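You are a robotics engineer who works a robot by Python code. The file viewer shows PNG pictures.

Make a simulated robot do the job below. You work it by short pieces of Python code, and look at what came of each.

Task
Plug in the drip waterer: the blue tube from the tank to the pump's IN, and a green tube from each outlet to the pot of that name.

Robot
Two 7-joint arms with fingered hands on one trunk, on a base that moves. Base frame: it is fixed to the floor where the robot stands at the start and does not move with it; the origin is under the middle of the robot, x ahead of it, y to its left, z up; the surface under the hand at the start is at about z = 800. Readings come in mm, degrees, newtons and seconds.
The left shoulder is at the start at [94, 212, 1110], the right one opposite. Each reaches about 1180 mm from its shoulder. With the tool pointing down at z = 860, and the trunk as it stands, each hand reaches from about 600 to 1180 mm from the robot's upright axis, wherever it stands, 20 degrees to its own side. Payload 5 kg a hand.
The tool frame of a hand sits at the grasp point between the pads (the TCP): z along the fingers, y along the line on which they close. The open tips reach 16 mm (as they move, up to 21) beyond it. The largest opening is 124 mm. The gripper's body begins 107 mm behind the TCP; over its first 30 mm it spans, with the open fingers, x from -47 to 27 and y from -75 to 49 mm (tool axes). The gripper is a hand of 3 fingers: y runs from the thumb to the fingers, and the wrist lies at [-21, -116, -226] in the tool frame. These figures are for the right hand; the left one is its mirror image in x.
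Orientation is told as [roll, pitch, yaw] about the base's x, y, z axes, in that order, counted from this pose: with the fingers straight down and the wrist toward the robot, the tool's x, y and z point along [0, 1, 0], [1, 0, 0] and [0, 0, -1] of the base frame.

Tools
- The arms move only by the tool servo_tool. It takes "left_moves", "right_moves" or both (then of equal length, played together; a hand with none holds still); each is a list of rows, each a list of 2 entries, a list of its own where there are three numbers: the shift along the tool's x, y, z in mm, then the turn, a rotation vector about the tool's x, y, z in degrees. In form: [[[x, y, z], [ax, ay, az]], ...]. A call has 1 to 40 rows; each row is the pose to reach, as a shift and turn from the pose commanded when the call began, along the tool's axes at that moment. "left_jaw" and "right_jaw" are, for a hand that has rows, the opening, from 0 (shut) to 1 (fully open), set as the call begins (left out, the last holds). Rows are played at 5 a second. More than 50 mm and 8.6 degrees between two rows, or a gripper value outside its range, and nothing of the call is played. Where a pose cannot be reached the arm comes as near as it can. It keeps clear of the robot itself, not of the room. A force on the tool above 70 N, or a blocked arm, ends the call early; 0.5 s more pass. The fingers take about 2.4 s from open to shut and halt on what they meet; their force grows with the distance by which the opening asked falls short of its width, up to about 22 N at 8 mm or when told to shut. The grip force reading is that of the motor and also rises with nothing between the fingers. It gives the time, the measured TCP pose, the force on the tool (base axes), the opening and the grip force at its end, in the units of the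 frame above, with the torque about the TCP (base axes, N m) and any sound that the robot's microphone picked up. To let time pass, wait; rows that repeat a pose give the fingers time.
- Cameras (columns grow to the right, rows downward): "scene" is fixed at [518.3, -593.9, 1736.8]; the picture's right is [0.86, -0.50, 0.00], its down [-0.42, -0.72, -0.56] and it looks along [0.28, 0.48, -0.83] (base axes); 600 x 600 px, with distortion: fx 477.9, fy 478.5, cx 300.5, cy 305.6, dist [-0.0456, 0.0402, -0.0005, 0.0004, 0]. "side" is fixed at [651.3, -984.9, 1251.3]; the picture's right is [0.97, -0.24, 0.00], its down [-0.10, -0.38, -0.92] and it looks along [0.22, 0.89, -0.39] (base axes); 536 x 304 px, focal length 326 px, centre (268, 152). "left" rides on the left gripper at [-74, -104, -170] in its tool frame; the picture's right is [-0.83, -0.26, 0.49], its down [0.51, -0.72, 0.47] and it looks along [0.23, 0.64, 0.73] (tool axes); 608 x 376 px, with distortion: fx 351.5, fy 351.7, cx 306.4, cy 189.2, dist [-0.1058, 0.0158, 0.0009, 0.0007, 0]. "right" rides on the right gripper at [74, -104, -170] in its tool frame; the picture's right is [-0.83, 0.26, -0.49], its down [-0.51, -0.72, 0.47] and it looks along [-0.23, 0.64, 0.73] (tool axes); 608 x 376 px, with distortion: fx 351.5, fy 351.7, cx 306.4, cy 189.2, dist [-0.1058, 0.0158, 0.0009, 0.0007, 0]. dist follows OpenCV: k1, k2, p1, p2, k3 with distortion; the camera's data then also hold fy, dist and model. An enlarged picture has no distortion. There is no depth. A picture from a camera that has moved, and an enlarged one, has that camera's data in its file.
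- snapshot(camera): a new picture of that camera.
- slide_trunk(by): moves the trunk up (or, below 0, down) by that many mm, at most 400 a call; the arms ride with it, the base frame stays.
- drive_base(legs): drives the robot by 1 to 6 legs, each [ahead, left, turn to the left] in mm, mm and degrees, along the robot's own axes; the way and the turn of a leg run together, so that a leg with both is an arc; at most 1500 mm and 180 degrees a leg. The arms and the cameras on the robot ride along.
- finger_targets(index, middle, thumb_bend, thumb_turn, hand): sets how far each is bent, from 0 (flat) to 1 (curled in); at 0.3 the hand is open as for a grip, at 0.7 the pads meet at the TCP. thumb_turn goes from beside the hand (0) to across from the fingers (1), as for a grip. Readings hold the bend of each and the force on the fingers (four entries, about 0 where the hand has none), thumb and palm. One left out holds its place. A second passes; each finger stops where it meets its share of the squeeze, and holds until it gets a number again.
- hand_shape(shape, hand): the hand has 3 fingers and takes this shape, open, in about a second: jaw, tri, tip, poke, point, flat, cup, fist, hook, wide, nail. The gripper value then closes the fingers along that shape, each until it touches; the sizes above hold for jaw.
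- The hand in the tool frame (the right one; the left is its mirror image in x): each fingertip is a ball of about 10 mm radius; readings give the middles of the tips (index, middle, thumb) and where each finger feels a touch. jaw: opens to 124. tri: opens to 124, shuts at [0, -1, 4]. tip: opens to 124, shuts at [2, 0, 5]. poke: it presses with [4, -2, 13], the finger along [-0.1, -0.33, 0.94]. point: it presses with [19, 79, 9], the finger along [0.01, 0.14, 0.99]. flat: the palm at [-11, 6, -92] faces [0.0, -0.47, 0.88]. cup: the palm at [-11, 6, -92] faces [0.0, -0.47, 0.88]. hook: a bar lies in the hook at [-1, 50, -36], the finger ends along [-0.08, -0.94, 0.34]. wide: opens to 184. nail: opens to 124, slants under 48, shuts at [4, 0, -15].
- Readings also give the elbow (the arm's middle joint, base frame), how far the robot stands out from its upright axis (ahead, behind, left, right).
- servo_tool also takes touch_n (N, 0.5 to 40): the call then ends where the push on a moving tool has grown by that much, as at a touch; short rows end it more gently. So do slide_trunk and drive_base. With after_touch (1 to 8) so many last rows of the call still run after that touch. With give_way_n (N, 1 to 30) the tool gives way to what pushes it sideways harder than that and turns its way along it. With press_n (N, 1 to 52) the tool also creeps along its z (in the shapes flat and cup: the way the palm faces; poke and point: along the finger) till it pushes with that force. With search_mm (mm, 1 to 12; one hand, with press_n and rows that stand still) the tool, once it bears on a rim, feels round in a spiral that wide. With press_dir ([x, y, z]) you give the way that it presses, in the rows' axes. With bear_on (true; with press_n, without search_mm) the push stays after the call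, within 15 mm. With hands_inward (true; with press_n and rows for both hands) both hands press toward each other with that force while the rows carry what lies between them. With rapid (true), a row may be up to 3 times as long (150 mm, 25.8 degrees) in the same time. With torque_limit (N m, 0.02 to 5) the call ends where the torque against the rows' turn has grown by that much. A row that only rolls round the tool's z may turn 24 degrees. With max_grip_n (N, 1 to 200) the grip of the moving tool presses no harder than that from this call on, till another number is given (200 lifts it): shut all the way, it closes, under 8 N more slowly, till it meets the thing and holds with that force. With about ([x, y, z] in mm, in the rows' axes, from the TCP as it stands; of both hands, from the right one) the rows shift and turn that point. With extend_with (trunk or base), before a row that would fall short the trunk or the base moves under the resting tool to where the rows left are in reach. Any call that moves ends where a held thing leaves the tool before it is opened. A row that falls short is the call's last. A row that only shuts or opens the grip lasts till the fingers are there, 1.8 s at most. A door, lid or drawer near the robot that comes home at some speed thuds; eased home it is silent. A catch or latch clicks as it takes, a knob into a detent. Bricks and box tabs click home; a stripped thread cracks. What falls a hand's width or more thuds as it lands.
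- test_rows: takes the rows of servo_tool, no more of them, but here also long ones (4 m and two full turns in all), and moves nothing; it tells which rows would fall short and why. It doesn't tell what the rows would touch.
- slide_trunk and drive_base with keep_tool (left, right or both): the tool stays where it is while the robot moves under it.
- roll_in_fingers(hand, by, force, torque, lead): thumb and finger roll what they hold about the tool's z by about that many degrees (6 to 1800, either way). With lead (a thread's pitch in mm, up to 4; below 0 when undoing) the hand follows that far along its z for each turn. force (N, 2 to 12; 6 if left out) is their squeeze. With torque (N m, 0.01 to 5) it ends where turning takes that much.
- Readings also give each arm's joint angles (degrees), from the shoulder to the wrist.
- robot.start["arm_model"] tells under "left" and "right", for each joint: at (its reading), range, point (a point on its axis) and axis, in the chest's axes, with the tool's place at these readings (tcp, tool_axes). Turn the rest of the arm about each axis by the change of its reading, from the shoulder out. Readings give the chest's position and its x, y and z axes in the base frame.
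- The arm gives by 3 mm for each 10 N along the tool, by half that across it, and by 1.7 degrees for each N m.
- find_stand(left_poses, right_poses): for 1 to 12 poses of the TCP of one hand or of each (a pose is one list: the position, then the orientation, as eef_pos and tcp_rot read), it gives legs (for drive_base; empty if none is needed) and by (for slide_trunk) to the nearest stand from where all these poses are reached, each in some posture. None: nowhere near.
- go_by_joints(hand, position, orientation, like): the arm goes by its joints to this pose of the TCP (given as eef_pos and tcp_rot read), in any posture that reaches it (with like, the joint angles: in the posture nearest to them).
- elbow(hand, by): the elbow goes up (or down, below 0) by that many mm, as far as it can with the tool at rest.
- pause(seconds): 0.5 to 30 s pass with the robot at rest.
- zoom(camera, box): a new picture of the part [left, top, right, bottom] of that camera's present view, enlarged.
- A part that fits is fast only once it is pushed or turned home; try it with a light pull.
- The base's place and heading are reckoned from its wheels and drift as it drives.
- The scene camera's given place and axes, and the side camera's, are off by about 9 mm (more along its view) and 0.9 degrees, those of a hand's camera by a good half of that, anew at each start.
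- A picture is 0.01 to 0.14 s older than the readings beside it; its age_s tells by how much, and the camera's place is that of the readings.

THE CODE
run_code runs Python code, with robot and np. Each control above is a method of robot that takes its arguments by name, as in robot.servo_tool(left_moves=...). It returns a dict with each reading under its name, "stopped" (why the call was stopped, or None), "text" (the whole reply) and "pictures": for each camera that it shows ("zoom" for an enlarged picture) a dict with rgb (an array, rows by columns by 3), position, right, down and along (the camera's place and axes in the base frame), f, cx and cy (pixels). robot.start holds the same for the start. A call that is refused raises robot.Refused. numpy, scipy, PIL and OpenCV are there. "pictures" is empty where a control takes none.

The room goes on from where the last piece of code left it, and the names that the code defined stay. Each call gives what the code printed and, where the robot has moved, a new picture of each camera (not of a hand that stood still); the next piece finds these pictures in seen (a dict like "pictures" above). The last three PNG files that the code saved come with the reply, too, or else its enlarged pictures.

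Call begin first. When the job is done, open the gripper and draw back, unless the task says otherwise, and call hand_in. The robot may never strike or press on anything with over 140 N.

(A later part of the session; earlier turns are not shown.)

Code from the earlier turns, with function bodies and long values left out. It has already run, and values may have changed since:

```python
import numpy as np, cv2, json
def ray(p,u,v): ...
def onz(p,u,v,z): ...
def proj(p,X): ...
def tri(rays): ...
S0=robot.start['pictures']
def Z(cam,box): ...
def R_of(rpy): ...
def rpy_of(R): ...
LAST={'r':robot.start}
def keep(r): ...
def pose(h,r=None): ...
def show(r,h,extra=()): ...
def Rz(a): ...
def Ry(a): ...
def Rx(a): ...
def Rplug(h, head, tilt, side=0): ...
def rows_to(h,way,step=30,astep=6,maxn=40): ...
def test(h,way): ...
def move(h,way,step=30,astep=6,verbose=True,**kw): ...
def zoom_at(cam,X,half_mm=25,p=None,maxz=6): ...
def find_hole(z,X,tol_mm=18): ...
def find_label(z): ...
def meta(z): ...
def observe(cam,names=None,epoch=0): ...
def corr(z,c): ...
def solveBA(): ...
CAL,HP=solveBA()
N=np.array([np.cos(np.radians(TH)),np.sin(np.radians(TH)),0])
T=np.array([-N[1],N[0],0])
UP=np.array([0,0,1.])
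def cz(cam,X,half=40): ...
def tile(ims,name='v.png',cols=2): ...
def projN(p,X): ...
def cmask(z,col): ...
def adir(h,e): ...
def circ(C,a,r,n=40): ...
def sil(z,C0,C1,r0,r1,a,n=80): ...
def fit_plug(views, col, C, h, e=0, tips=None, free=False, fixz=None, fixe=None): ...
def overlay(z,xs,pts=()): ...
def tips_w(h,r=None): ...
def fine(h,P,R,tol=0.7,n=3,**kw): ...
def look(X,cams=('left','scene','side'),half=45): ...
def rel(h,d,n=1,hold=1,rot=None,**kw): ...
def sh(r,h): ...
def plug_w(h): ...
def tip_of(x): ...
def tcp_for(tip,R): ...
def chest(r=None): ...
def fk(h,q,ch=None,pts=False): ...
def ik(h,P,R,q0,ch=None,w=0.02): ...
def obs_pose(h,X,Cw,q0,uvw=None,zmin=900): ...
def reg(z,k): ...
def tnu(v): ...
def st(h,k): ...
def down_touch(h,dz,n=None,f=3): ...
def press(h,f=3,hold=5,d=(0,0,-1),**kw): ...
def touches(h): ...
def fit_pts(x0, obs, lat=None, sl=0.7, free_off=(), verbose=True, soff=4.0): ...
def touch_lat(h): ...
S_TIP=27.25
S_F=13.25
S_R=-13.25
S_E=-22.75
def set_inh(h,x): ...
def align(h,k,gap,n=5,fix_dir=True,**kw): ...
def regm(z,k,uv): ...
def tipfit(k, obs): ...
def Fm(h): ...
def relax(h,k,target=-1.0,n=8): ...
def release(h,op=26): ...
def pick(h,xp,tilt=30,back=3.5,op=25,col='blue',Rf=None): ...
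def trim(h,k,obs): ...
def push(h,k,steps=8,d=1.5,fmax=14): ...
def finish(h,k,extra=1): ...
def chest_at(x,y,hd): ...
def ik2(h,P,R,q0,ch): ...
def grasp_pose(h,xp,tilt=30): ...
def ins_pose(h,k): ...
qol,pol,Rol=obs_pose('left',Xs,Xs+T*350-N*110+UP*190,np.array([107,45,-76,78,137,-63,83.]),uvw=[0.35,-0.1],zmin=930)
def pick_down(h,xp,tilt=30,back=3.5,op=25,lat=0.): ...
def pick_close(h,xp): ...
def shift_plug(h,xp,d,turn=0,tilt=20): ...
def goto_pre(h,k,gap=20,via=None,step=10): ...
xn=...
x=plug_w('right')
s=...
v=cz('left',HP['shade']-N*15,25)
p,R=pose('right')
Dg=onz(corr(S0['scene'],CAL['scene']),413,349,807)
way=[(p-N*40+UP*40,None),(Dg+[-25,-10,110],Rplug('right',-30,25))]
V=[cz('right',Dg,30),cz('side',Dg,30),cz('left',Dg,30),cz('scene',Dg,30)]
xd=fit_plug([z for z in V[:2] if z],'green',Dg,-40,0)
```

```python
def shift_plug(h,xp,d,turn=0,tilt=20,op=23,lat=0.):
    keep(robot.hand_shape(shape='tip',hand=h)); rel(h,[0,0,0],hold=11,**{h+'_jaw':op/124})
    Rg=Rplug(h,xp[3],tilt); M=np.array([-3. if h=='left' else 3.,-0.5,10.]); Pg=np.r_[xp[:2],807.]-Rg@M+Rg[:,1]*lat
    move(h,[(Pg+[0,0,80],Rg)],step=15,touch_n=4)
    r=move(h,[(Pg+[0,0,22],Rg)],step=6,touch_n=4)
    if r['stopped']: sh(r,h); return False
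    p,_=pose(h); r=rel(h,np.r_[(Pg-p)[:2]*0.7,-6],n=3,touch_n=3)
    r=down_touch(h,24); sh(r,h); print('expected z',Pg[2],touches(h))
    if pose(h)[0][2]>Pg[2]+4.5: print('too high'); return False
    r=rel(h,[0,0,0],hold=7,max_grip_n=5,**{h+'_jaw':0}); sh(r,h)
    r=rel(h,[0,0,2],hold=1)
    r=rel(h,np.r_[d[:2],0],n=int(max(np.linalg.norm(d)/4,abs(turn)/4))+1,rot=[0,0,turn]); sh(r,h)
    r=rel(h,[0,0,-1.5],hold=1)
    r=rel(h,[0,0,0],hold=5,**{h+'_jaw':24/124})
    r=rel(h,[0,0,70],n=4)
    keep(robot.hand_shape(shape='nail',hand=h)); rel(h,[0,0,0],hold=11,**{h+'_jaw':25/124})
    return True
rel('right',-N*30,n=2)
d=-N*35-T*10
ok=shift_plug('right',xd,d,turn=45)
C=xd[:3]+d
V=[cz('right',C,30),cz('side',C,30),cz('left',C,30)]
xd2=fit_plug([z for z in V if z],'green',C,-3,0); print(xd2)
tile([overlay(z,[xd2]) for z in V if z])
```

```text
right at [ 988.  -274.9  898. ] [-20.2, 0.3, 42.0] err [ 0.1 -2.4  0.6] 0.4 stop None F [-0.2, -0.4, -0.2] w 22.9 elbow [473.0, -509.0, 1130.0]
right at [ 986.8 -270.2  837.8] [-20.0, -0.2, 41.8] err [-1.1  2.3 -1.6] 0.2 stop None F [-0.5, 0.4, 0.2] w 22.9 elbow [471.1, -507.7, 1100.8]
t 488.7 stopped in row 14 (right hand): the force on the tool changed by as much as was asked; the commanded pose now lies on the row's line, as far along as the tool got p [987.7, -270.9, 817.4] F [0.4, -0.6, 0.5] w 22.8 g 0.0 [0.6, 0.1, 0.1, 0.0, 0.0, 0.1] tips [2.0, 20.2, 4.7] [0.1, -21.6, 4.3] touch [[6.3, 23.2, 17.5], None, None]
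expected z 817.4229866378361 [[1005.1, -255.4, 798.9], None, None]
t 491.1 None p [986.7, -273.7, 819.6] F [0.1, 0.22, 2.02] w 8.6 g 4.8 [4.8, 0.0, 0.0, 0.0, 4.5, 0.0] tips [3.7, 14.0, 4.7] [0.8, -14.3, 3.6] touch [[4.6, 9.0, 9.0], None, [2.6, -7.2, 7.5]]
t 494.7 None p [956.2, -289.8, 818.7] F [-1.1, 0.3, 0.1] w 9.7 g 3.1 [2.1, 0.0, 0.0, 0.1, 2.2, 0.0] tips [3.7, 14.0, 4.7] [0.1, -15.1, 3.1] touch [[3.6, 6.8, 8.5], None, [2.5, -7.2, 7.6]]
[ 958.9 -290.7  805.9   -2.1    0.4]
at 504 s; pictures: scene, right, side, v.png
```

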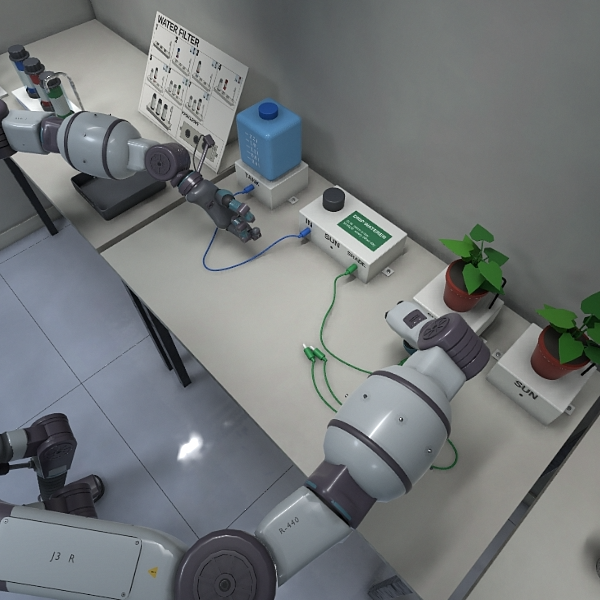

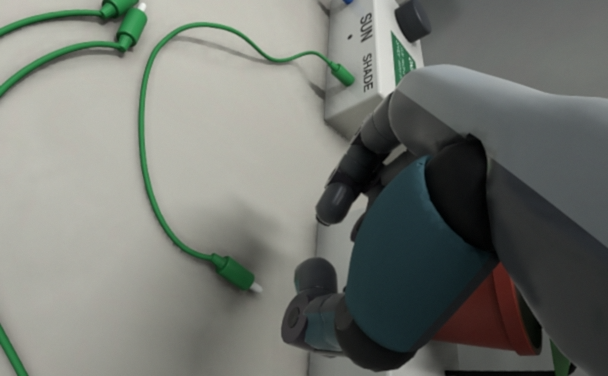

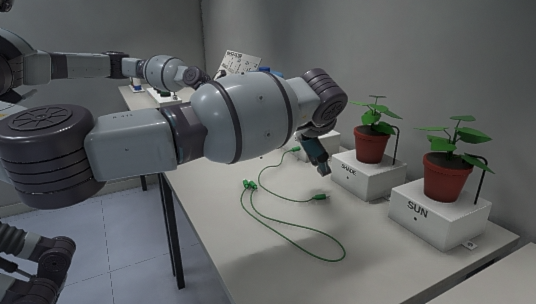

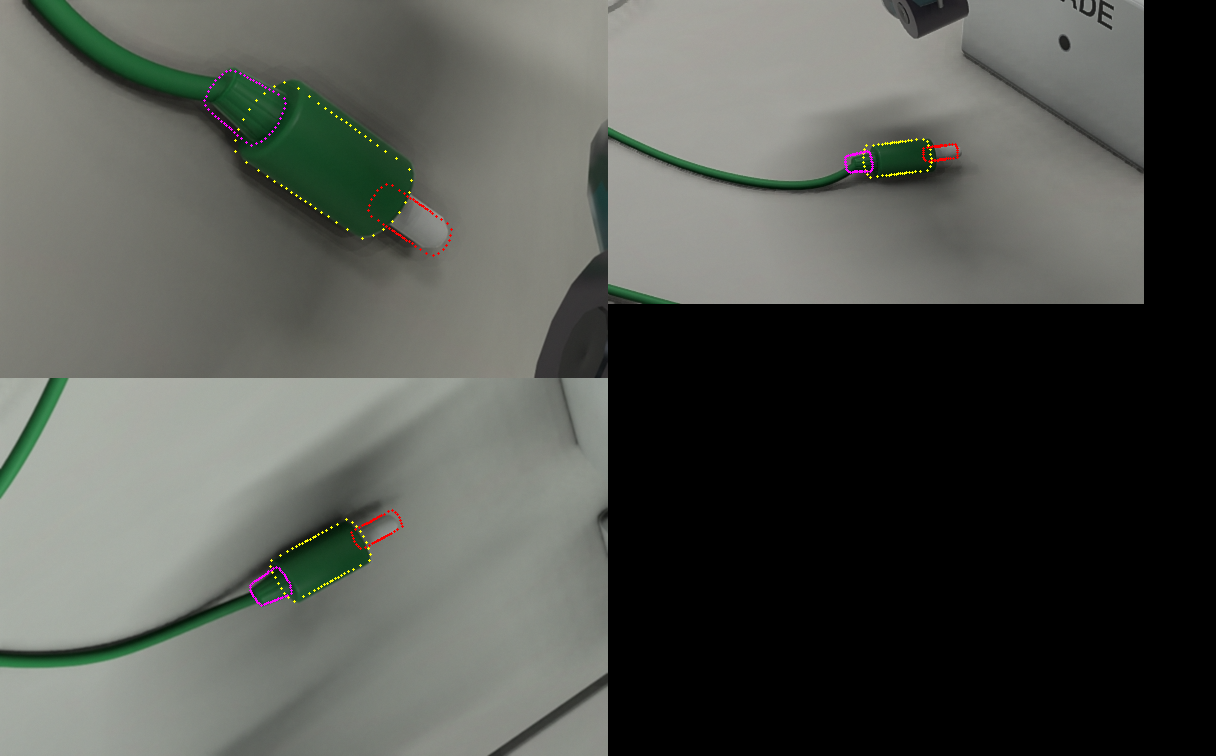

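```python
P,R=ins_pose('right','pshade'); t=test('right',[(P-N*40,R),(P+N*15,R)]); print(t[:200])
if 'every row' in t:
    pick_down('right',xd2,tilt=31,op=24,back=4.0)
    if pose('right')[0][2]<804:
        vv=pick_close('right',xd2)
        goto_pre('right','pshade')
        pl2=pol+N*15+[0,20,0]-T*170
        t=test('left',[(pl2,Rol)]); print(t[:200])
        if 'every row' in t: move('left',[(pl2,Rol)],step=15)
        x=plug_w('right'); print(x,LAST['r']['right_joint angles'])
        V=[cz('left',HP['pshade']-N*30,35),cz('right',x[:3],22)]
        tile([z['rgb'] for z in V[:2]]+[overlay(z,[x],[HP['pshade']]) for z in V])
```

```text
every row is in reach
right fingertips at the last pose, as now bent (base frame): [[1037.0, -245.0, 845.0], [1039.0, -272.0, 890.0], [1049.0, -290.0, 848.0]]
right at [ 964.8 -291.5  825. ] [-31.2, 0.0, 88.0] err [-2.1 -1.1  0. ] 0.2 stop None F [-0.9, 0.7, -0.5] w 25.3 elbow [439.2, -537.5, 1036.4]
t 510.5 stopped in row 17 (right hand): the force on the tool changed by as much as was asked; the commanded pose now lies on the row's line, as far along as the tool got p [965.8, -291.0, 800.9] F [-1.1, -0.4, 1.1] w 24.5 g 0.1 [1.7, 0.0, 0.0, 0.0, 0.1, 0.1] tips [4.5, 22.5, -14.3] [3.6, -22.7, -16.9] touch [[10.0, 16.1, -4.7], None, None]
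expected z 800.9999869108794 [[ 955.3 -268.1  810.8]
 [ 953.2 -313.3  813.5]] [[955.4, -274.5, 799.7], None, None]
t 514.0 None p [966.1, -290.0, 801.8] F [-0.11, 0.7, 3.08] w 9.4 g 5.0 [6.3, 0.0, 0.0, 0.0, 3.4, 0.1] tips [5.1, 13.2, -14.6] [3.3, -16.8, -17.1] touch [[6.9, 7.7, -8.2], None, [2.7, -8.6, -11.8]]
t 515.3 None p [965.9, -291.7, 808.3] F [0.36, 0.29, -0.24] w 8.4 g 2.6 [2.5, 0.0, 0.0, 0.1, 2.6, 0.0] tips [6.2, 12.9, -14.2] [2.2, -16.5, -15.7] touch [[5.4, 6.5, -11.9], None, [4.3, -7.9, -13.3]]
t 517.0 None p [965.9, -291.7, 808.2] F [-0.12, -0.16, -0.08] w 8.2 g 5.2 [4.8, 0.0, 0.0, 0.0, 5.0, 0.0] tips [6.2, 12.9, -14.2] [3.0, -16.9, -16.9] touch [[3.8, 5.3, -10.6], None, [2.3, -8.6, -10.3]]
t 518.7 None p [965.9, -291.7, 808.2] F [0.07, 0.31, -0.21] w 7.5 g 9.9 [8.3, 0.0, 0.0, 0.1, 8.2, 0.0] tips [6.2, 12.9, -14.2] [3.6, -16.6, -16.4] touch [[1.7, 6.2, -9.8], None, [1.2, -10.1, -9.1]]
{'c': array([ 5. , -1.5, -5.6]), 'a': array([-0.9, -0. ,  0.5])}
right at [1010.4 -275.1  834.3] [-30.8, 0.0, 104.0] err [ 0.9 -1.3 -2.4] 0.4 stop None F [0.1, 0.3, -1.0] w 6.9 elbow [508.6, -454.4, 1043.8]
t 520.7 None p [1010.4, -275.1, 834.3] F [0.1, 0.3, -1.0] w 6.9 g 9.9 [9.2, 0.0, 0.0, 0.0, 9.4, 0.0] tips [6.2, 12.9, -14.2] [3.6, -16.6, -16.4] touch [[2.2, 5.7, -8.2], None, [1.6, -9.1, -9.1]]
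every row is in reach
left fingertips at the last pose, as now bent (base frame): [[849.0, -42.0, 911.0], [814.0, -5.0, 930.0], [838.0, -37.0, 957.0]]
left at [844.9 -54.7 935.9] [-124.8, 78.4, -15.8] err [0.3 0.2 0.3] 0.2 stop None F [0.9, -0.5, 0.9] w 26.4 elbow [466.0, 505.7, 1058.3]
[1004.  -277.8  836.8   13.9   -0.4] [114.6, 34.4, -74.5, 46.1, 119.3, -68.8, -112.1]
at 524 s; pictures: scene, right, left, side, v.png
```

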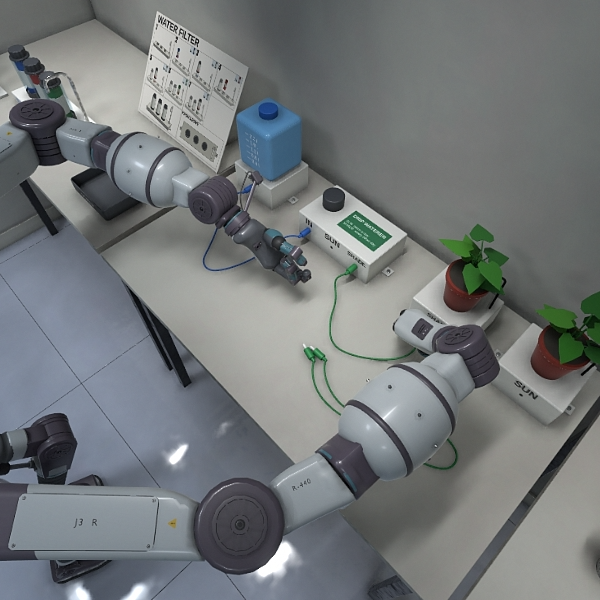

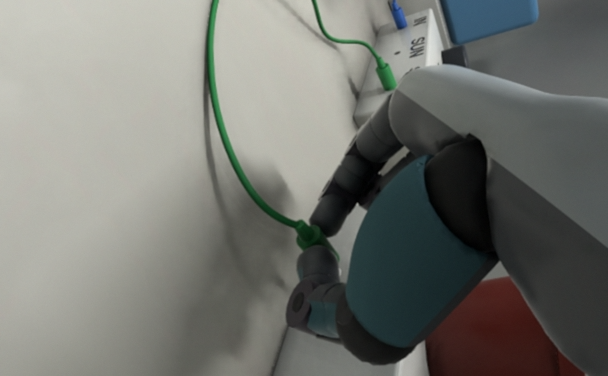

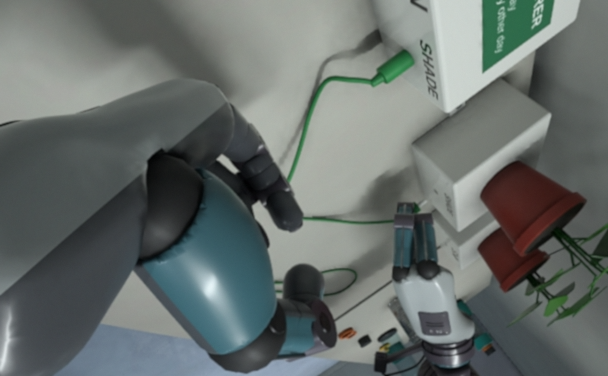

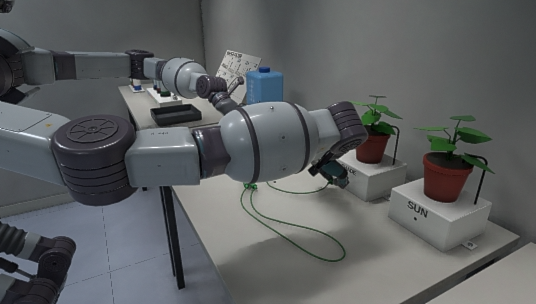

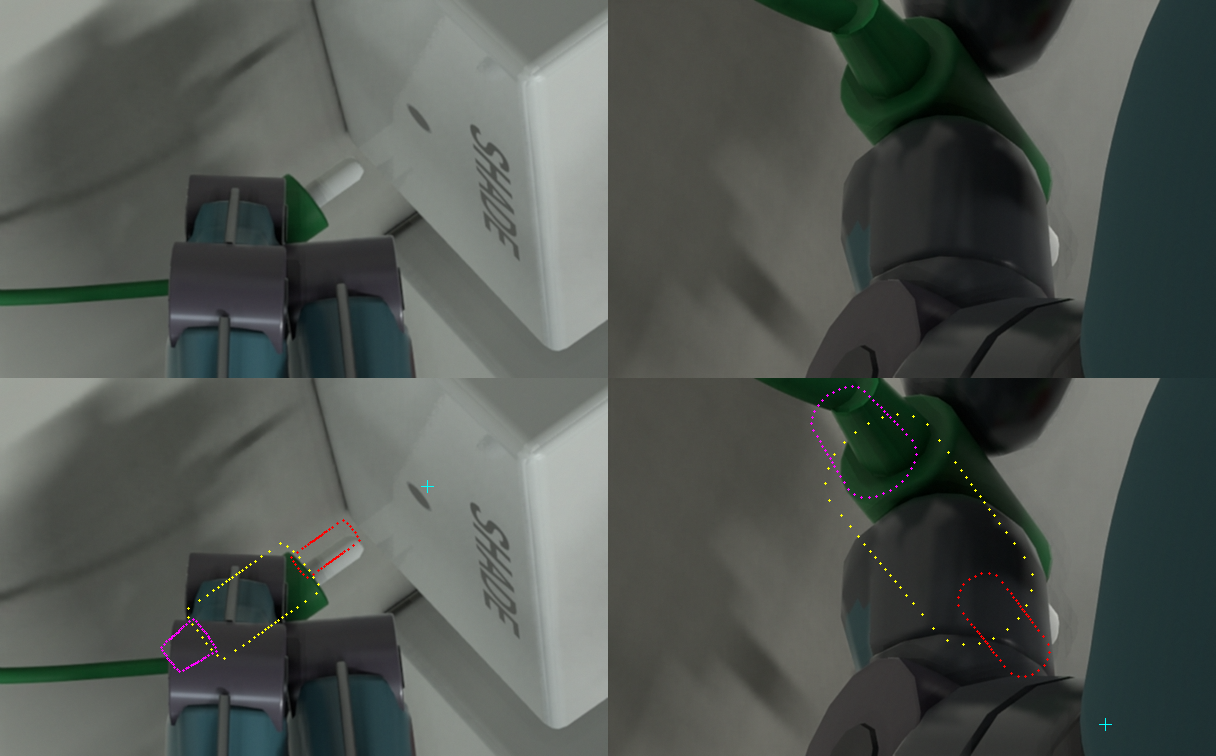

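```python
V[0]=regm(V[0],'pshade',(419,118))
xn=fit_pts(x,[(V[0],[(S_TIP,359,168,2),(S_F,305,205,3)]),(V[1],[(S_E,248,10,6),(S_R,288,75,6),(S_TIP,428,247,8)])],lat=touch_lat('right'),free_off=(1,))
set_inh('right',xn); print(tnu(HP['pshade']-tip_of(xn)))
align('right','pshade',3.5,touch_n=3,fix_dir=False)
x=plug_w('right')
V=[cz('left',HP['pshade']-N*15,25),cz('right',HP['pshade']-N*8,18)]
tile([z['rgb'] for z in V]+[overlay(z,[x],[HP['pshade']]) for z in V])
```

```text
fit [1005.5 -277.2  840.4   15.3   -0.7   -2.2   -3. ] sd [0.5 0.6 0.8 1.5 1.3 0.9 0.8] res [-0.6 -0.   0.7  0.  -0.6 -0.7 -0.   1.  -0.2 -1.4  0.4  0.6  0.1  0.2 -0.   0.2  0.1  0.5]
[17.6  0.3 -1.2]
gap [ 4.  -1.7 -2.5] F [-1.4 -0.4 -0.1] g 9.3 9.2 w 6.9 touch [[2.4, 5.5, -7.7], None, [0.9, -8.6, -8.8]]  []
at 525 s; pictures: scene, right, side, v.png
```

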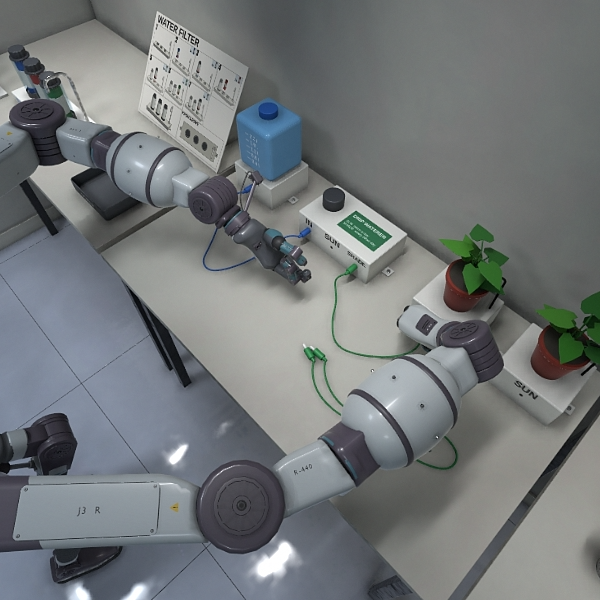

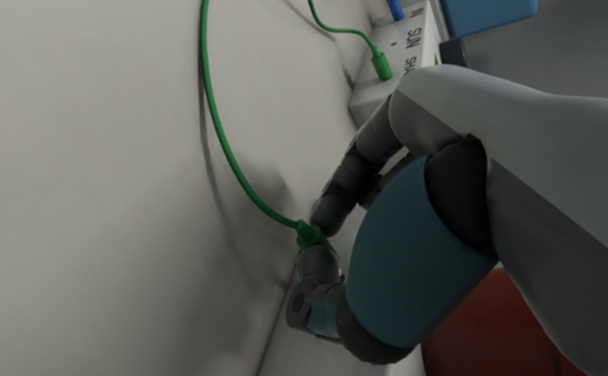

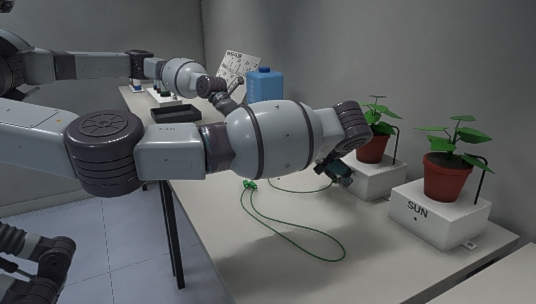

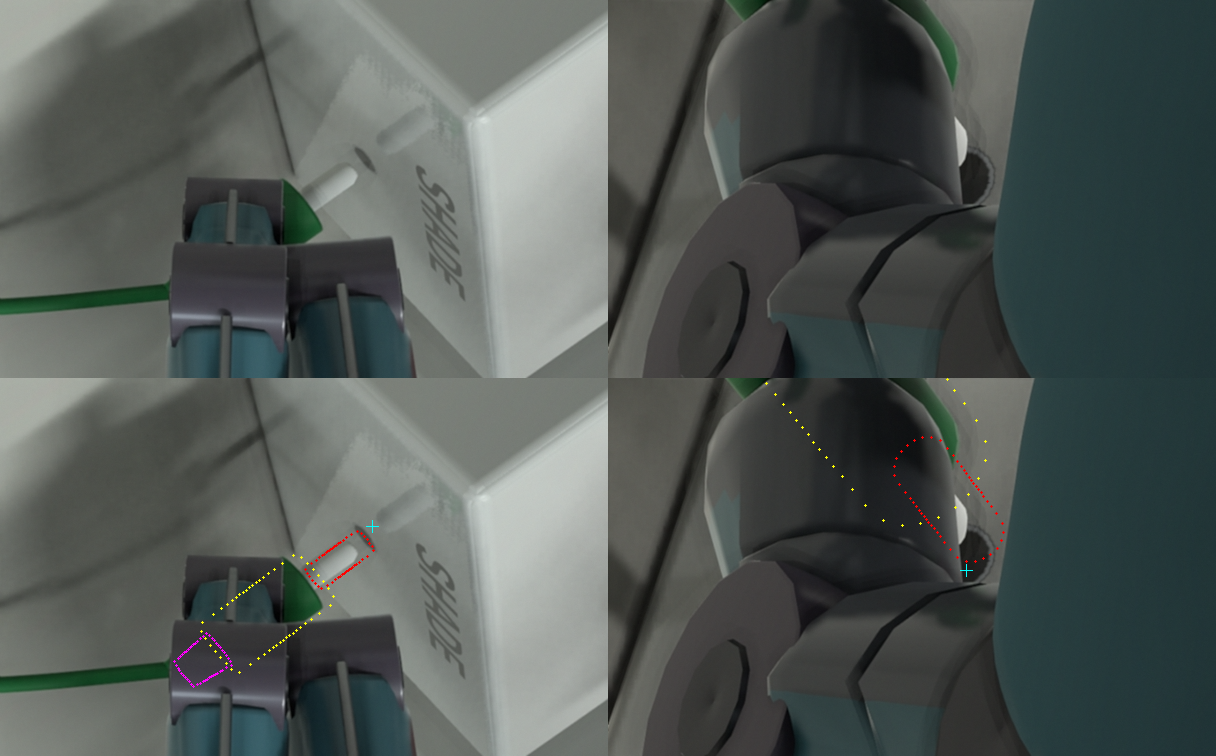

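```python
trim('right','pshade',[(V[0],(365,159),(353,171)),(V[1],(359,176),(339,149))])
s=push('right','pshade',5)
if abs(Fm('right')[0])<4.5 and LAST['r']['right_width']>3: s=push('right','pshade',13)
print(s)
tile([cz('left',HP['pshade']-N*15,25)['rgb'],cz('right',HP['pshade']-N*15,22)['rgb']])
```

```text
tip->hole [ 4.3 -0.3 -0.2] [0.68, 0.68]
gap [ 3.1 -0.   1.3] F [ 0.3 -0.1 -0. ] g 9.3 9.3 w 6.9 touch [[1.7, 6.7, -7.9], None, [1.2, -9.5, -8.8]]  []
gap [0.1 0.4 0.3] F [ 0.1 -0.1 -0. ] g 9.2 9.3 w 6.9 touch [[2.1, 5.6, -7.9], None, [0.8, -8.7, -9.1]]  []
gap [-0.7 -0.4  1. ] F [ 0.1 -0.  -0. ] g 9.2 9.4 w 6.9 touch [[1.7, 5.8, -8.7], None, [1.1, -9.0, -8.6]]  []
gap [-2.5  0.   1.4] F [ 0.  -0.1  0. ] g 9.1 9.3 w 6.9 touch [[2.4, 5.6, -8.1], None, [1.5, -8.9, -9.8]]  []
gap [-2.  -0.7  1. ] F [-1.7 -0.4 -0.2] g 8.6 9.6 w 6.8 touch [[1.4, 5.4, -8.8], None, [2.0, -8.9, -7.6]]  []
gap [-3.9 -0.6  1.2] F [-3.4 -1.9  0.1] g 18.9 20.6 w 5.8 touch [[0.9, 4.8, -7.0], None, [-1.4, -8.2, -5.6]]  []
gap [-6.7  1.2  0.2] F [-2.5 -0.6 -0.9] g 19.0 19.3 w 5.8 touch [[1.1, 6.2, -7.3], None, [-0.7, -9.5, -6.9]]  []
gap [-7.9  2.4  1.3] F [-4.7 -0.  -0.7] g 19.6 19.4 w 5.8 touch [[1.1, 6.2, -7.3], None, [-1.5, -9.2, -7.6]]  []
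gap [-8.   2.   1.3] F [-6.2 -0.9  0.1] g 19.3 20.1 w 5.8 touch [[1.8, 5.8, -7.7], None, [-1.0, -8.8, -6.4]]  []
gap [-11.6   1.2  -0.3] F [-6.3 -0.8  0.1] g 17.3 19.7 w 6.8 touch [[3.8, 5.4, -7.8], None, [1.1, -9.3, -7.2]]  []
gap [-11.7   1.2  -0.4] F [-6.7 -1.6  1. ] g 18.3 20.3 w 6.8 touch [[4.6, 6.2, -8.3], None, [1.0, -8.8, -6.6]]  []
gap [-11.7   2.4  -0.2] F [-9.4 -1.7  0.8] g 19.3 21.0 w 6.5 touch [[4.2, 5.4, -7.8], None, [1.3, -9.3, -6.4]]  []
gap [-13.7   0.5  -0.3] F [-8.8  0.4  0.7] g 20.1 19.4 w 6.6 touch [[3.9, 6.2, -7.5], None, [1.9, -9.7, -8.5]]  []
gap [-16.1   0.2   1.3] F [-8.8  1.9  0.3] g 23.0 20.3 w 6.6 touch [[0.4, 4.6, -8.4], None, [2.2, -9.0, -7.3]]  ['heard: snap']
True
at 541 s; pictures: scene, right, side, v.png
```

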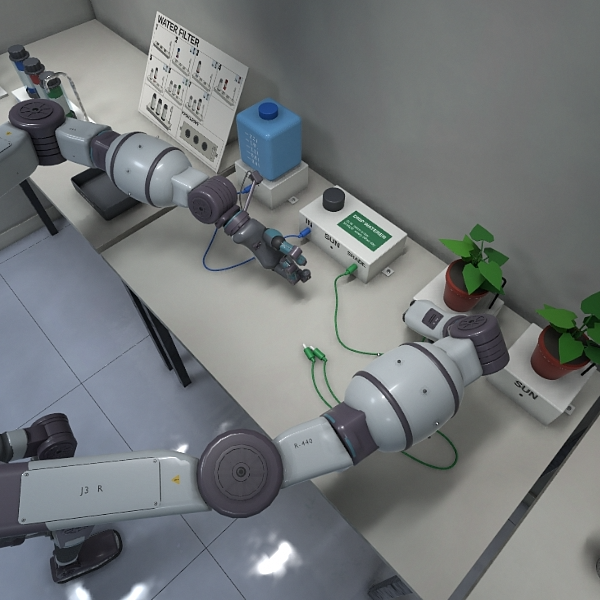

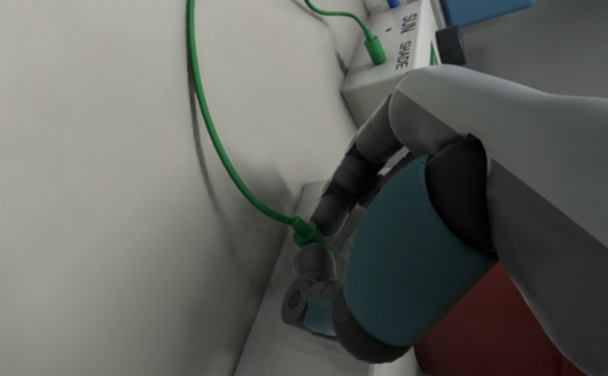

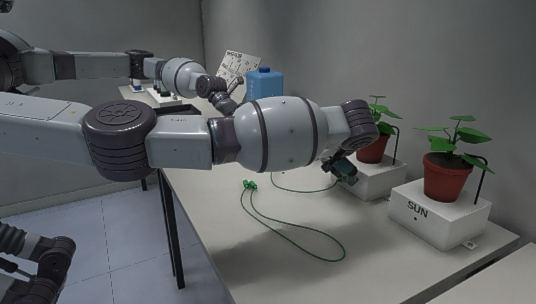

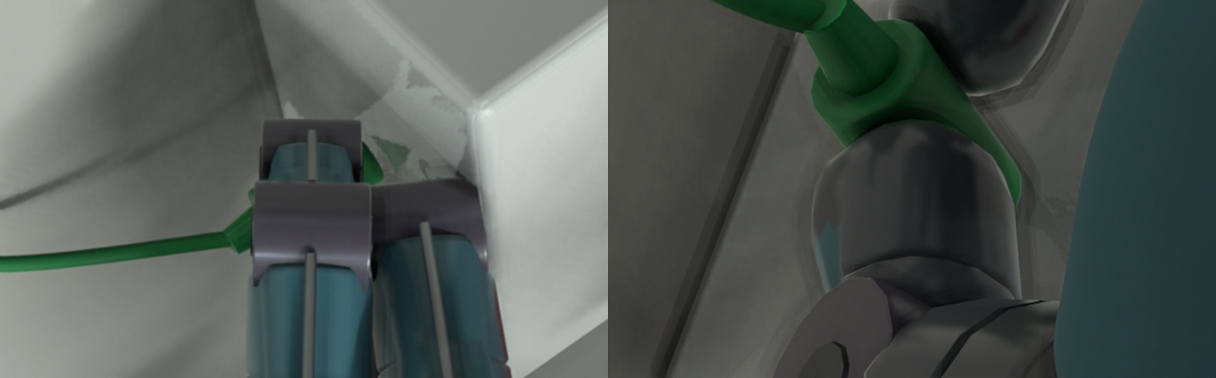

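```python
finish('right','pshade',extra=2)
p,R=pose('right')
move('right',[(p-N*50+UP*30,None),([880,-430,1000],Rplug('right',0,30))],step=15)
v=cz('left',HP['pshade']-N*15,25)
pl,Rl=pose('left')
move('left',[(pl+[-40,60,90],Rl)],step=15)
way=[([800,-80,1000],Rplug('left',104,20))]
t=test('left',way); print(t[:200])
if 'every row' in t: move('left',way,step=15,astep=5)
Cm=np.array([795,-185,807.])
V=[cz('left',Cm,40),cz('scene',Cm,40),cz('side',Cm,40)]
tile([v['rgb']]+[z['rgb'] for z in V if z])
```

```text
gap [-17.3   0.8   0.5] F [-10.3   2.7   0.2] g 18.1 18.9 w 5.9 touch [[3.0, 6.0, -7.5], [-24.0, 30.1, -32.0], [4.6, -8.5, -6.1]]  []
gap [-17.4   1.    0.3] F [-13.2   1.3   1.9] g 19.1 19.2 w 5.9 touch [[2.7, 5.7, -6.8], [-23.5, 29.5, -31.7], [4.4, -9.1, -7.1]]  []
gap [-17.2   1.    0.3] F [-6.8 -0.3  1.4] g 17.7 19.3 w 5.8 touch [[3.7, 6.5, -7.1], [-23.8, 30.6, -32.6], [2.8, -8.6, -6.8]]  []
gap [-14.9   0.4   0.6] F [-0.7 -0.2  0.1] g 10.7 9.5 w 6.2 touch [[1.2, 5.7, -6.6], None, [1.6, -9.0, -8.1]]  []
gap [-14.9   0.6   0.4] F [-1.4  0.1 -0.5] g 9.6 9.0 w 6.3 touch [[0.6, 6.3, -7.0], None, [0.8, -9.1, -7.9]]  []
gap [-13.4   1.1   2. ] F [ 2.4 -0.5  0.4] g 16.2 16.6 w 6.1 touch [[1.9, 6.1, -6.8], None, [-0.6, -9.1, -6.9]]  []
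gap [-13.    0.7   1.6] F [-1.2  0.7 -0.6] g 17.6 17.5 w 5.9 touch [[2.4, 5.6, -7.0], None, [-0.9, -8.0, -7.0]]  []
t 551.8 None p [1040.3, -266.1, 833.8] F [-0.21, 0.15, 0.06] w 26.7 g 0.1 [0.1, 0.0, 0.1, 0.0, 0.1, 0.0] tips [3.9, 23.9, -15.5] [1.8, -23.1, -15.4] touch None
t 553.8 None p [1027.3, -270.5, 867.3] F [-0.2, 1.0, -0.1] w 26.7 g 0.0 [0.1, 0.0, 0.0, 0.1, 0.0, 0.1] tips [3.9, 23.9, -15.5] [1.8, -23.1, -15.4] touch None
right at [ 877.6 -430.4 1000.9] [-30.4, -0.1, 89.9] err [-2.4 -0.4  0.9] 0.4 stop None F [0.3, -0.2, -0.4] w 26.7 elbow [357.2, -613.0, 1105.2]
left at [ 805.     6.3 1025.5] [-124.5, 78.5, -15.5] err [0.7 1.  1.1] 0.2 stop None F [0.1, -0.3, 0.0] w 26.4 elbow [417.8, 564.9, 1098.0]
every row is in reach
left fingertips at the last pose, as now bent (base frame): [[824.0, -84.0, 1011.0], [798.0, -89.0, 1057.0], [779.0, -95.0, 1013.0]]
left at [800.5 -79.2 999.1] [19.8, -0.3, 13.7] err [ 0.5  0.8 -0.9] 0.5 stop None F [-0.2, -0.7, 0.3] w 26.4 elbow [531.3, 235.0, 1305.5]
at 566 s; pictures: scene, right, left, side, v.png
```

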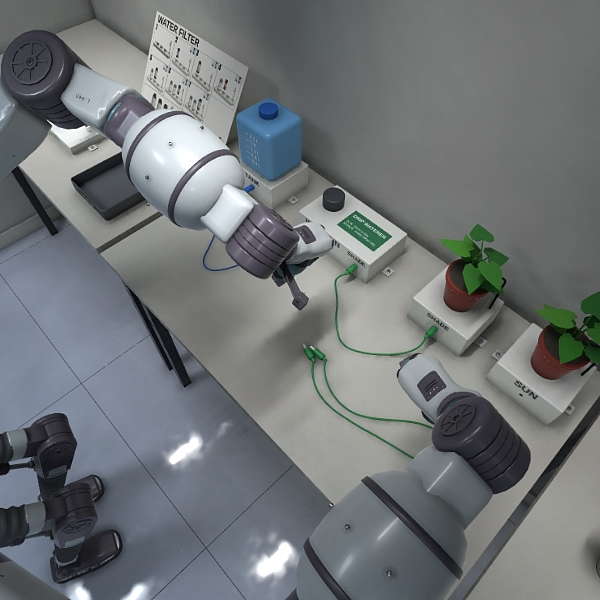

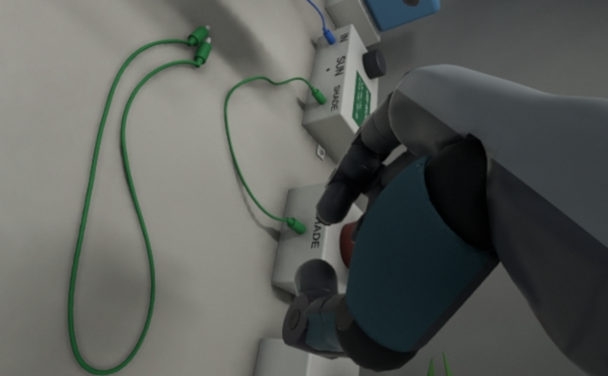

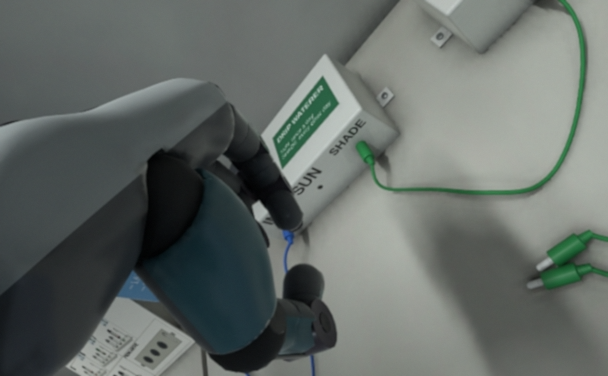

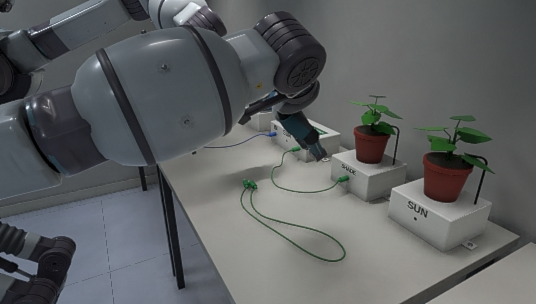

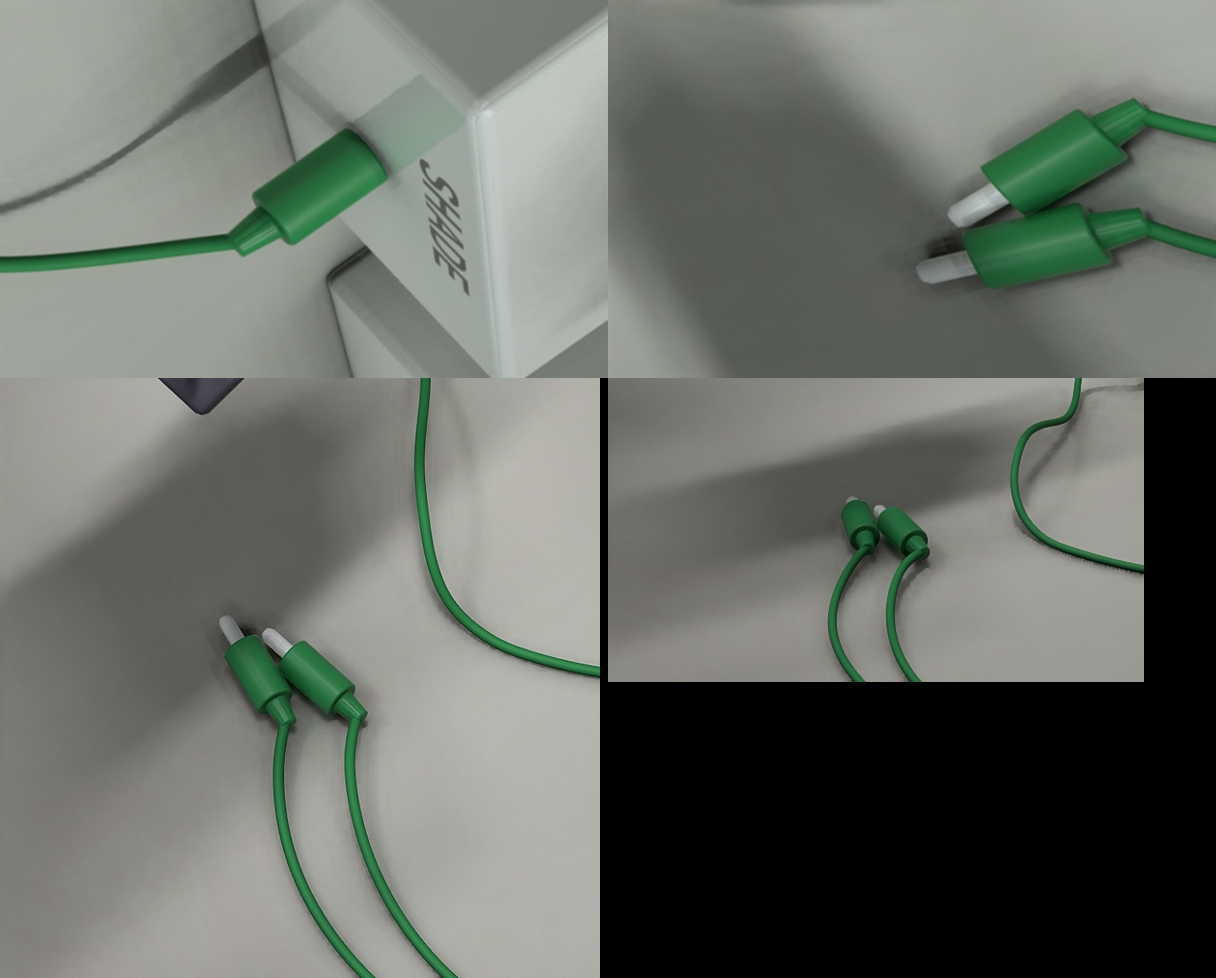

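```python
cA=onz(V[1],258,296,806.5); cB=onz(V[1],318,298,806.5); print(cA,cB)
xa=fit_pts(np.r_[cA,90,0],[(V[0],[(S_TIP,311,272,3),(S_E,538,221,3)]),(V[1],[(S_TIP,225,241,3),(S_E,288,343,3)]),(V[2],[(S_TIP,243,121,2),(S_E,261,168,3)])])
xb=fit_pts(np.r_[cB,110,0],[(V[0],[(S_TIP,343,218,3),(S_E,533,111,3)]),(V[1],[(S_TIP,267,254,3),(S_E,361,338,3)]),(V[2],[(S_TIP,270,131,2),(S_E,315,171,3)])])
for x in (xa,xb): print(tip_of(x),x[:3]+adir(x[3],0)*S_R,x[:3]+adir(x[3],0)*S_E)
print(LAST['r']['left_joint angles'])
for hd in (90,60):
    P,R=grasp_pose('left',np.r_[xa[:3],hd,0]); print(test('left',[(P+[0,0,80],R),(P,R)])[:250])
tile([overlay(z,[xa,xb]) for z in V[:2]])
```

```text
[ 784.1 -169.2  806.5] [ 803.  -180.7  806.5]
fit [ 783.6 -169.5  805.9   88.    -1.8] sd [0.4 0.5 1.1 0.9 1.8] res [-0.2 -0.5 -0.3 -1.  -0.8  0.1 -0.5  1.2 -0.2  0.1 -1.1 -0.3 -0.3 -0.2 -0.1 -0.  -0.1]
fit [ 801.7 -180.7  805.5  103.2   -3.2] sd [0.4 0.5 1.  1.  1.9] res [-0.7 -0.4  0.2 -1.5 -1.   0.2 -0.9  0.6 -0.3  0.3 -0.7  0.1 -0.9 -0.4 -0.2  0.  -0.1]
[ 784.5 -142.3  805. ] [ 783.1 -182.8  805.9] [ 782.8 -192.3  805.9]
[ 795.5 -154.2  804. ] [ 804.7 -193.6  805.5] [ 806.9 -202.8  805.5]
[150.7, 7.0, -110.1, 86.3, 78.4, -92.3, 82.5]
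every row is in reach
left fingertips at the last pose, as now bent (base frame): [[806.0, -173.0, 811.0], [779.0, -180.0, 857.0], [759.0, -174.0, 813.0]]
every row is in reach
left fingertips at the last pose, as now bent (base frame): [[802.0, -185.0, 811.0], [775.0, -177.0, 857.0], [761.0, -162.0, 813.0]]
at 566 s; pictures: scene, side, v.png
```

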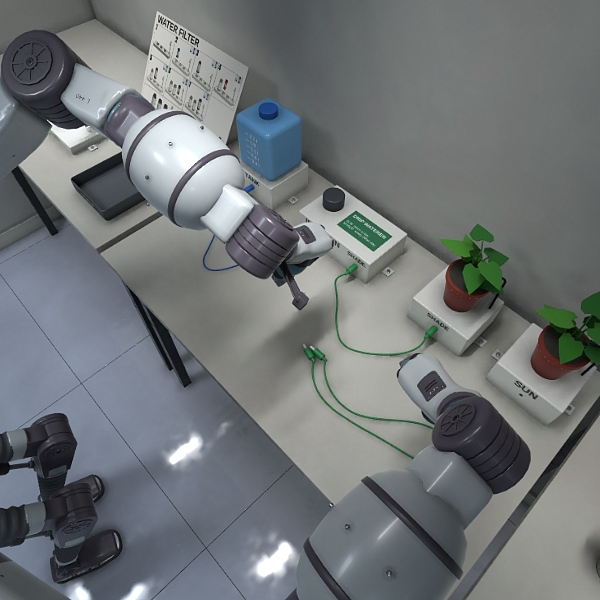

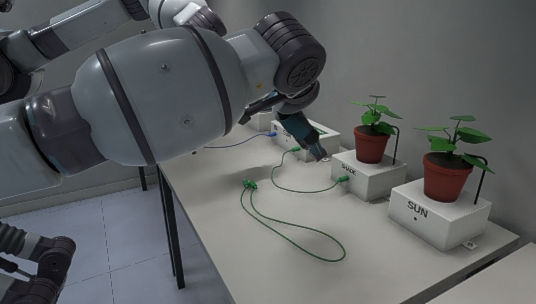

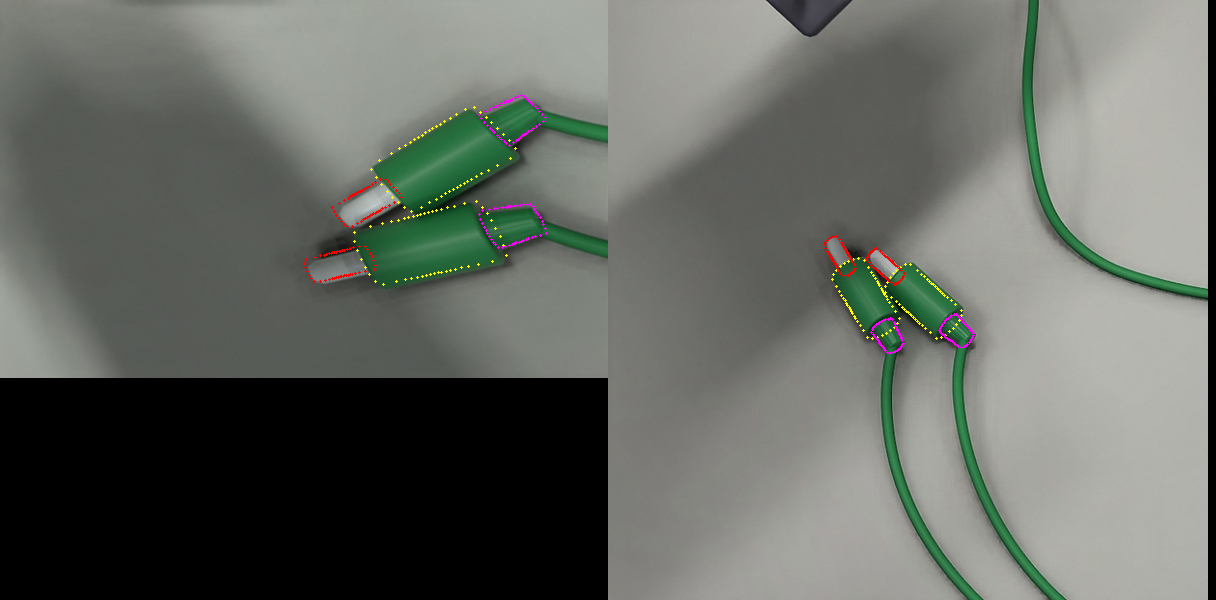

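```python
keep(robot.hand_shape(shape='tip',hand='left')); rel('left',[0,0,0],hold=11,left_jaw=20/124)
Rg=Rplug('left',85,8); ti=np.array(LAST['r']['left_fingertips'][0]); print(ti)
Pg=np.array([790,-204,812.5])-Rg@ti
move('left',[(Pg+[0,0,70],Rg),(Pg+[0,0,22],Rg)],step=12,astep=4)
p,_=pose('left'); r=rel('left',np.r_[(Pg-p)[:2]*0.7,-4],n=2)
r=down_touch('left',24,f=2.5); sh(r,'left'); print(Pg,tips_w('left')[[0,2]],touches('left'))
V=[cz('left',Cm,35),cz('scene',Cm,40),cz('side',Cm,40),cz('right',Cm,40)]
tile([z['rgb'] for z in V if z])
```

```text
[-2.  18.9  4.8]
left at [ 769.3 -202.4  838.5] [8.1, 0.3, -4.8] err [-2.  -1.4 -1. ] 0.4 stop None F [-0.5, -0.7, -0.3] w 21.1 elbow [564.1, 209.7, 1209.2]
t 580.4 stopped in row 17 (left hand): the force on the tool changed by as much as was asked; the commanded pose now lies on the row's line, as far along as the tool got p [771.7, -200.4, 817.7] F [-0.5, -1.4, 1.6] w 18.9 g 0.0 [1.5, 0.0, 0.1, 0.1, 0.2, 0.0] tips [-1.5, 18.7, 6.4] [0.4, -21.3, 4.2] touch [[-5.5, 22.4, 17.0], None, None]
[ 771.3 -201.   817.5] [[ 790.3 -202.5  811.1]
 [ 750.5 -197.6  813.7]] [[793.7, -205.3, 800.0], None, None]
at 580 s; pictures: scene, left, side, v.png
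```

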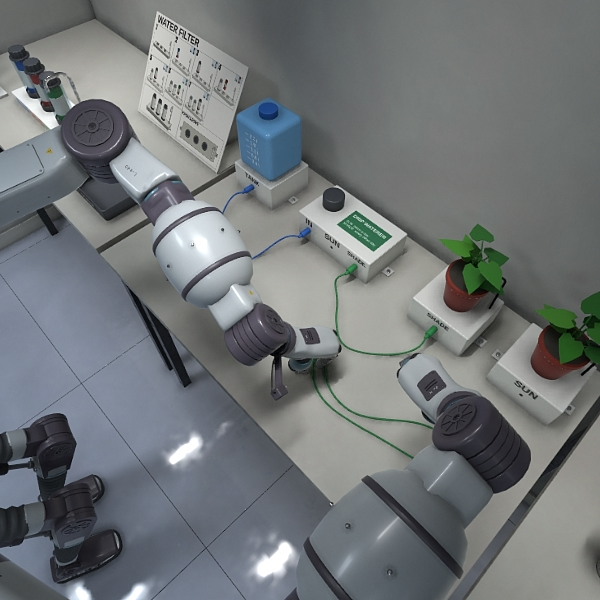

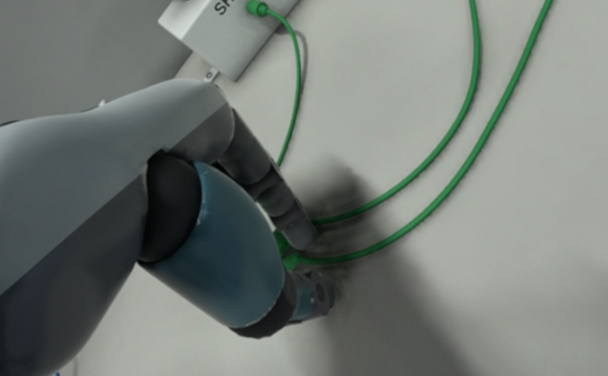

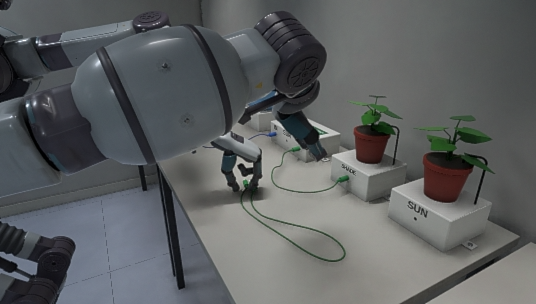

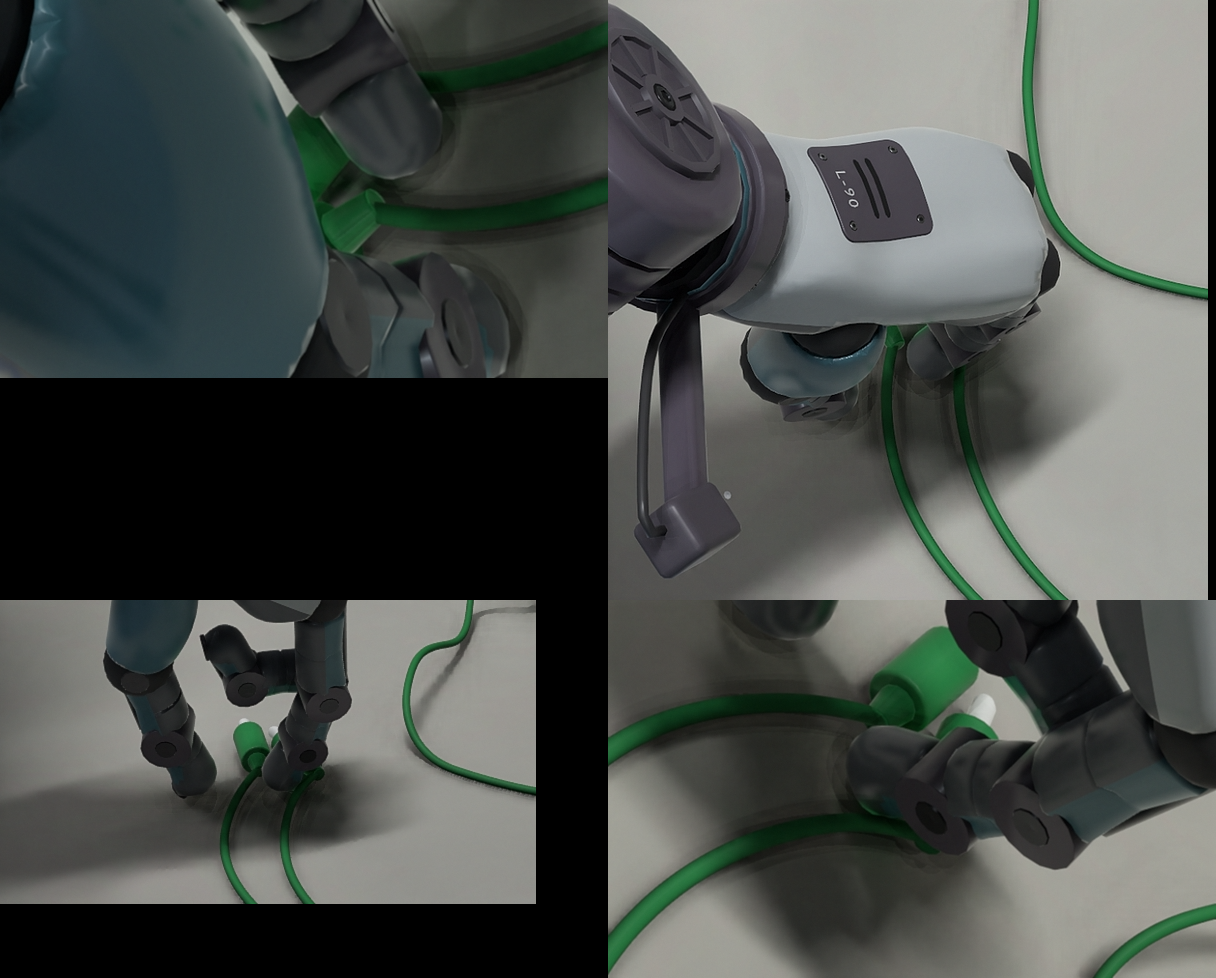

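```python
rel('left',[0,0,1.0]); p,R=pose('left')
r=move('left',[(p+[-6,11,0],None),(p+[-18,28,0],None)],step=3,touch_n=5); sh(r,'left')
V=[cz('side',Cm,40),cz('right',Cm,40)]
r=move('left',[(p+[-45,42,0],None)],step=3,touch_n=5); sh(r,'left')
V+=[cz('side',Cm,40),cz('right',Cm,40)]
tile([z['rgb'] for z in V if z])
```

```text
left at [ 753.3 -171.8  817.9] [8.1, 0.3, -4.8] err [-2.5  1.3  0.2] 0 stop None F [0.7, -1.1, 0.2] w 19.4 elbow [564.1, 234.5, 1200.0]
t 583.8 None p [753.3, -171.8, 817.9] F [0.7, -1.1, 0.2] w 19.4 g 0.0 [0.0, 0.1, 0.0, 0.1, 0.1, 0.0] tips [-1.7, 19.6, 5.8] [0.4, -21.3, 4.2] touch None
left at [ 729.2 -160.6  819.6] [8.1, 0.3, -4.8] err [ 0.4 -1.5  1.9] 0 stop None F [-0.3, -0.6, 0.9] w 19.4 elbow [563.5, 249.1, 1204.8]
t 586.2 None p [729.2, -160.6, 819.6] F [-0.3, -0.6, 0.9] w 19.4 g 0.0 [0.5, 0.0, 0.0, 0.0, 0.0, 0.1] tips [-1.7, 19.6, 5.8] [0.4, -21.3, 4.2] touch [[3.4, 15.5, 10.4], None, None]
at 586 s; pictures: scene, left, side, v.png
```

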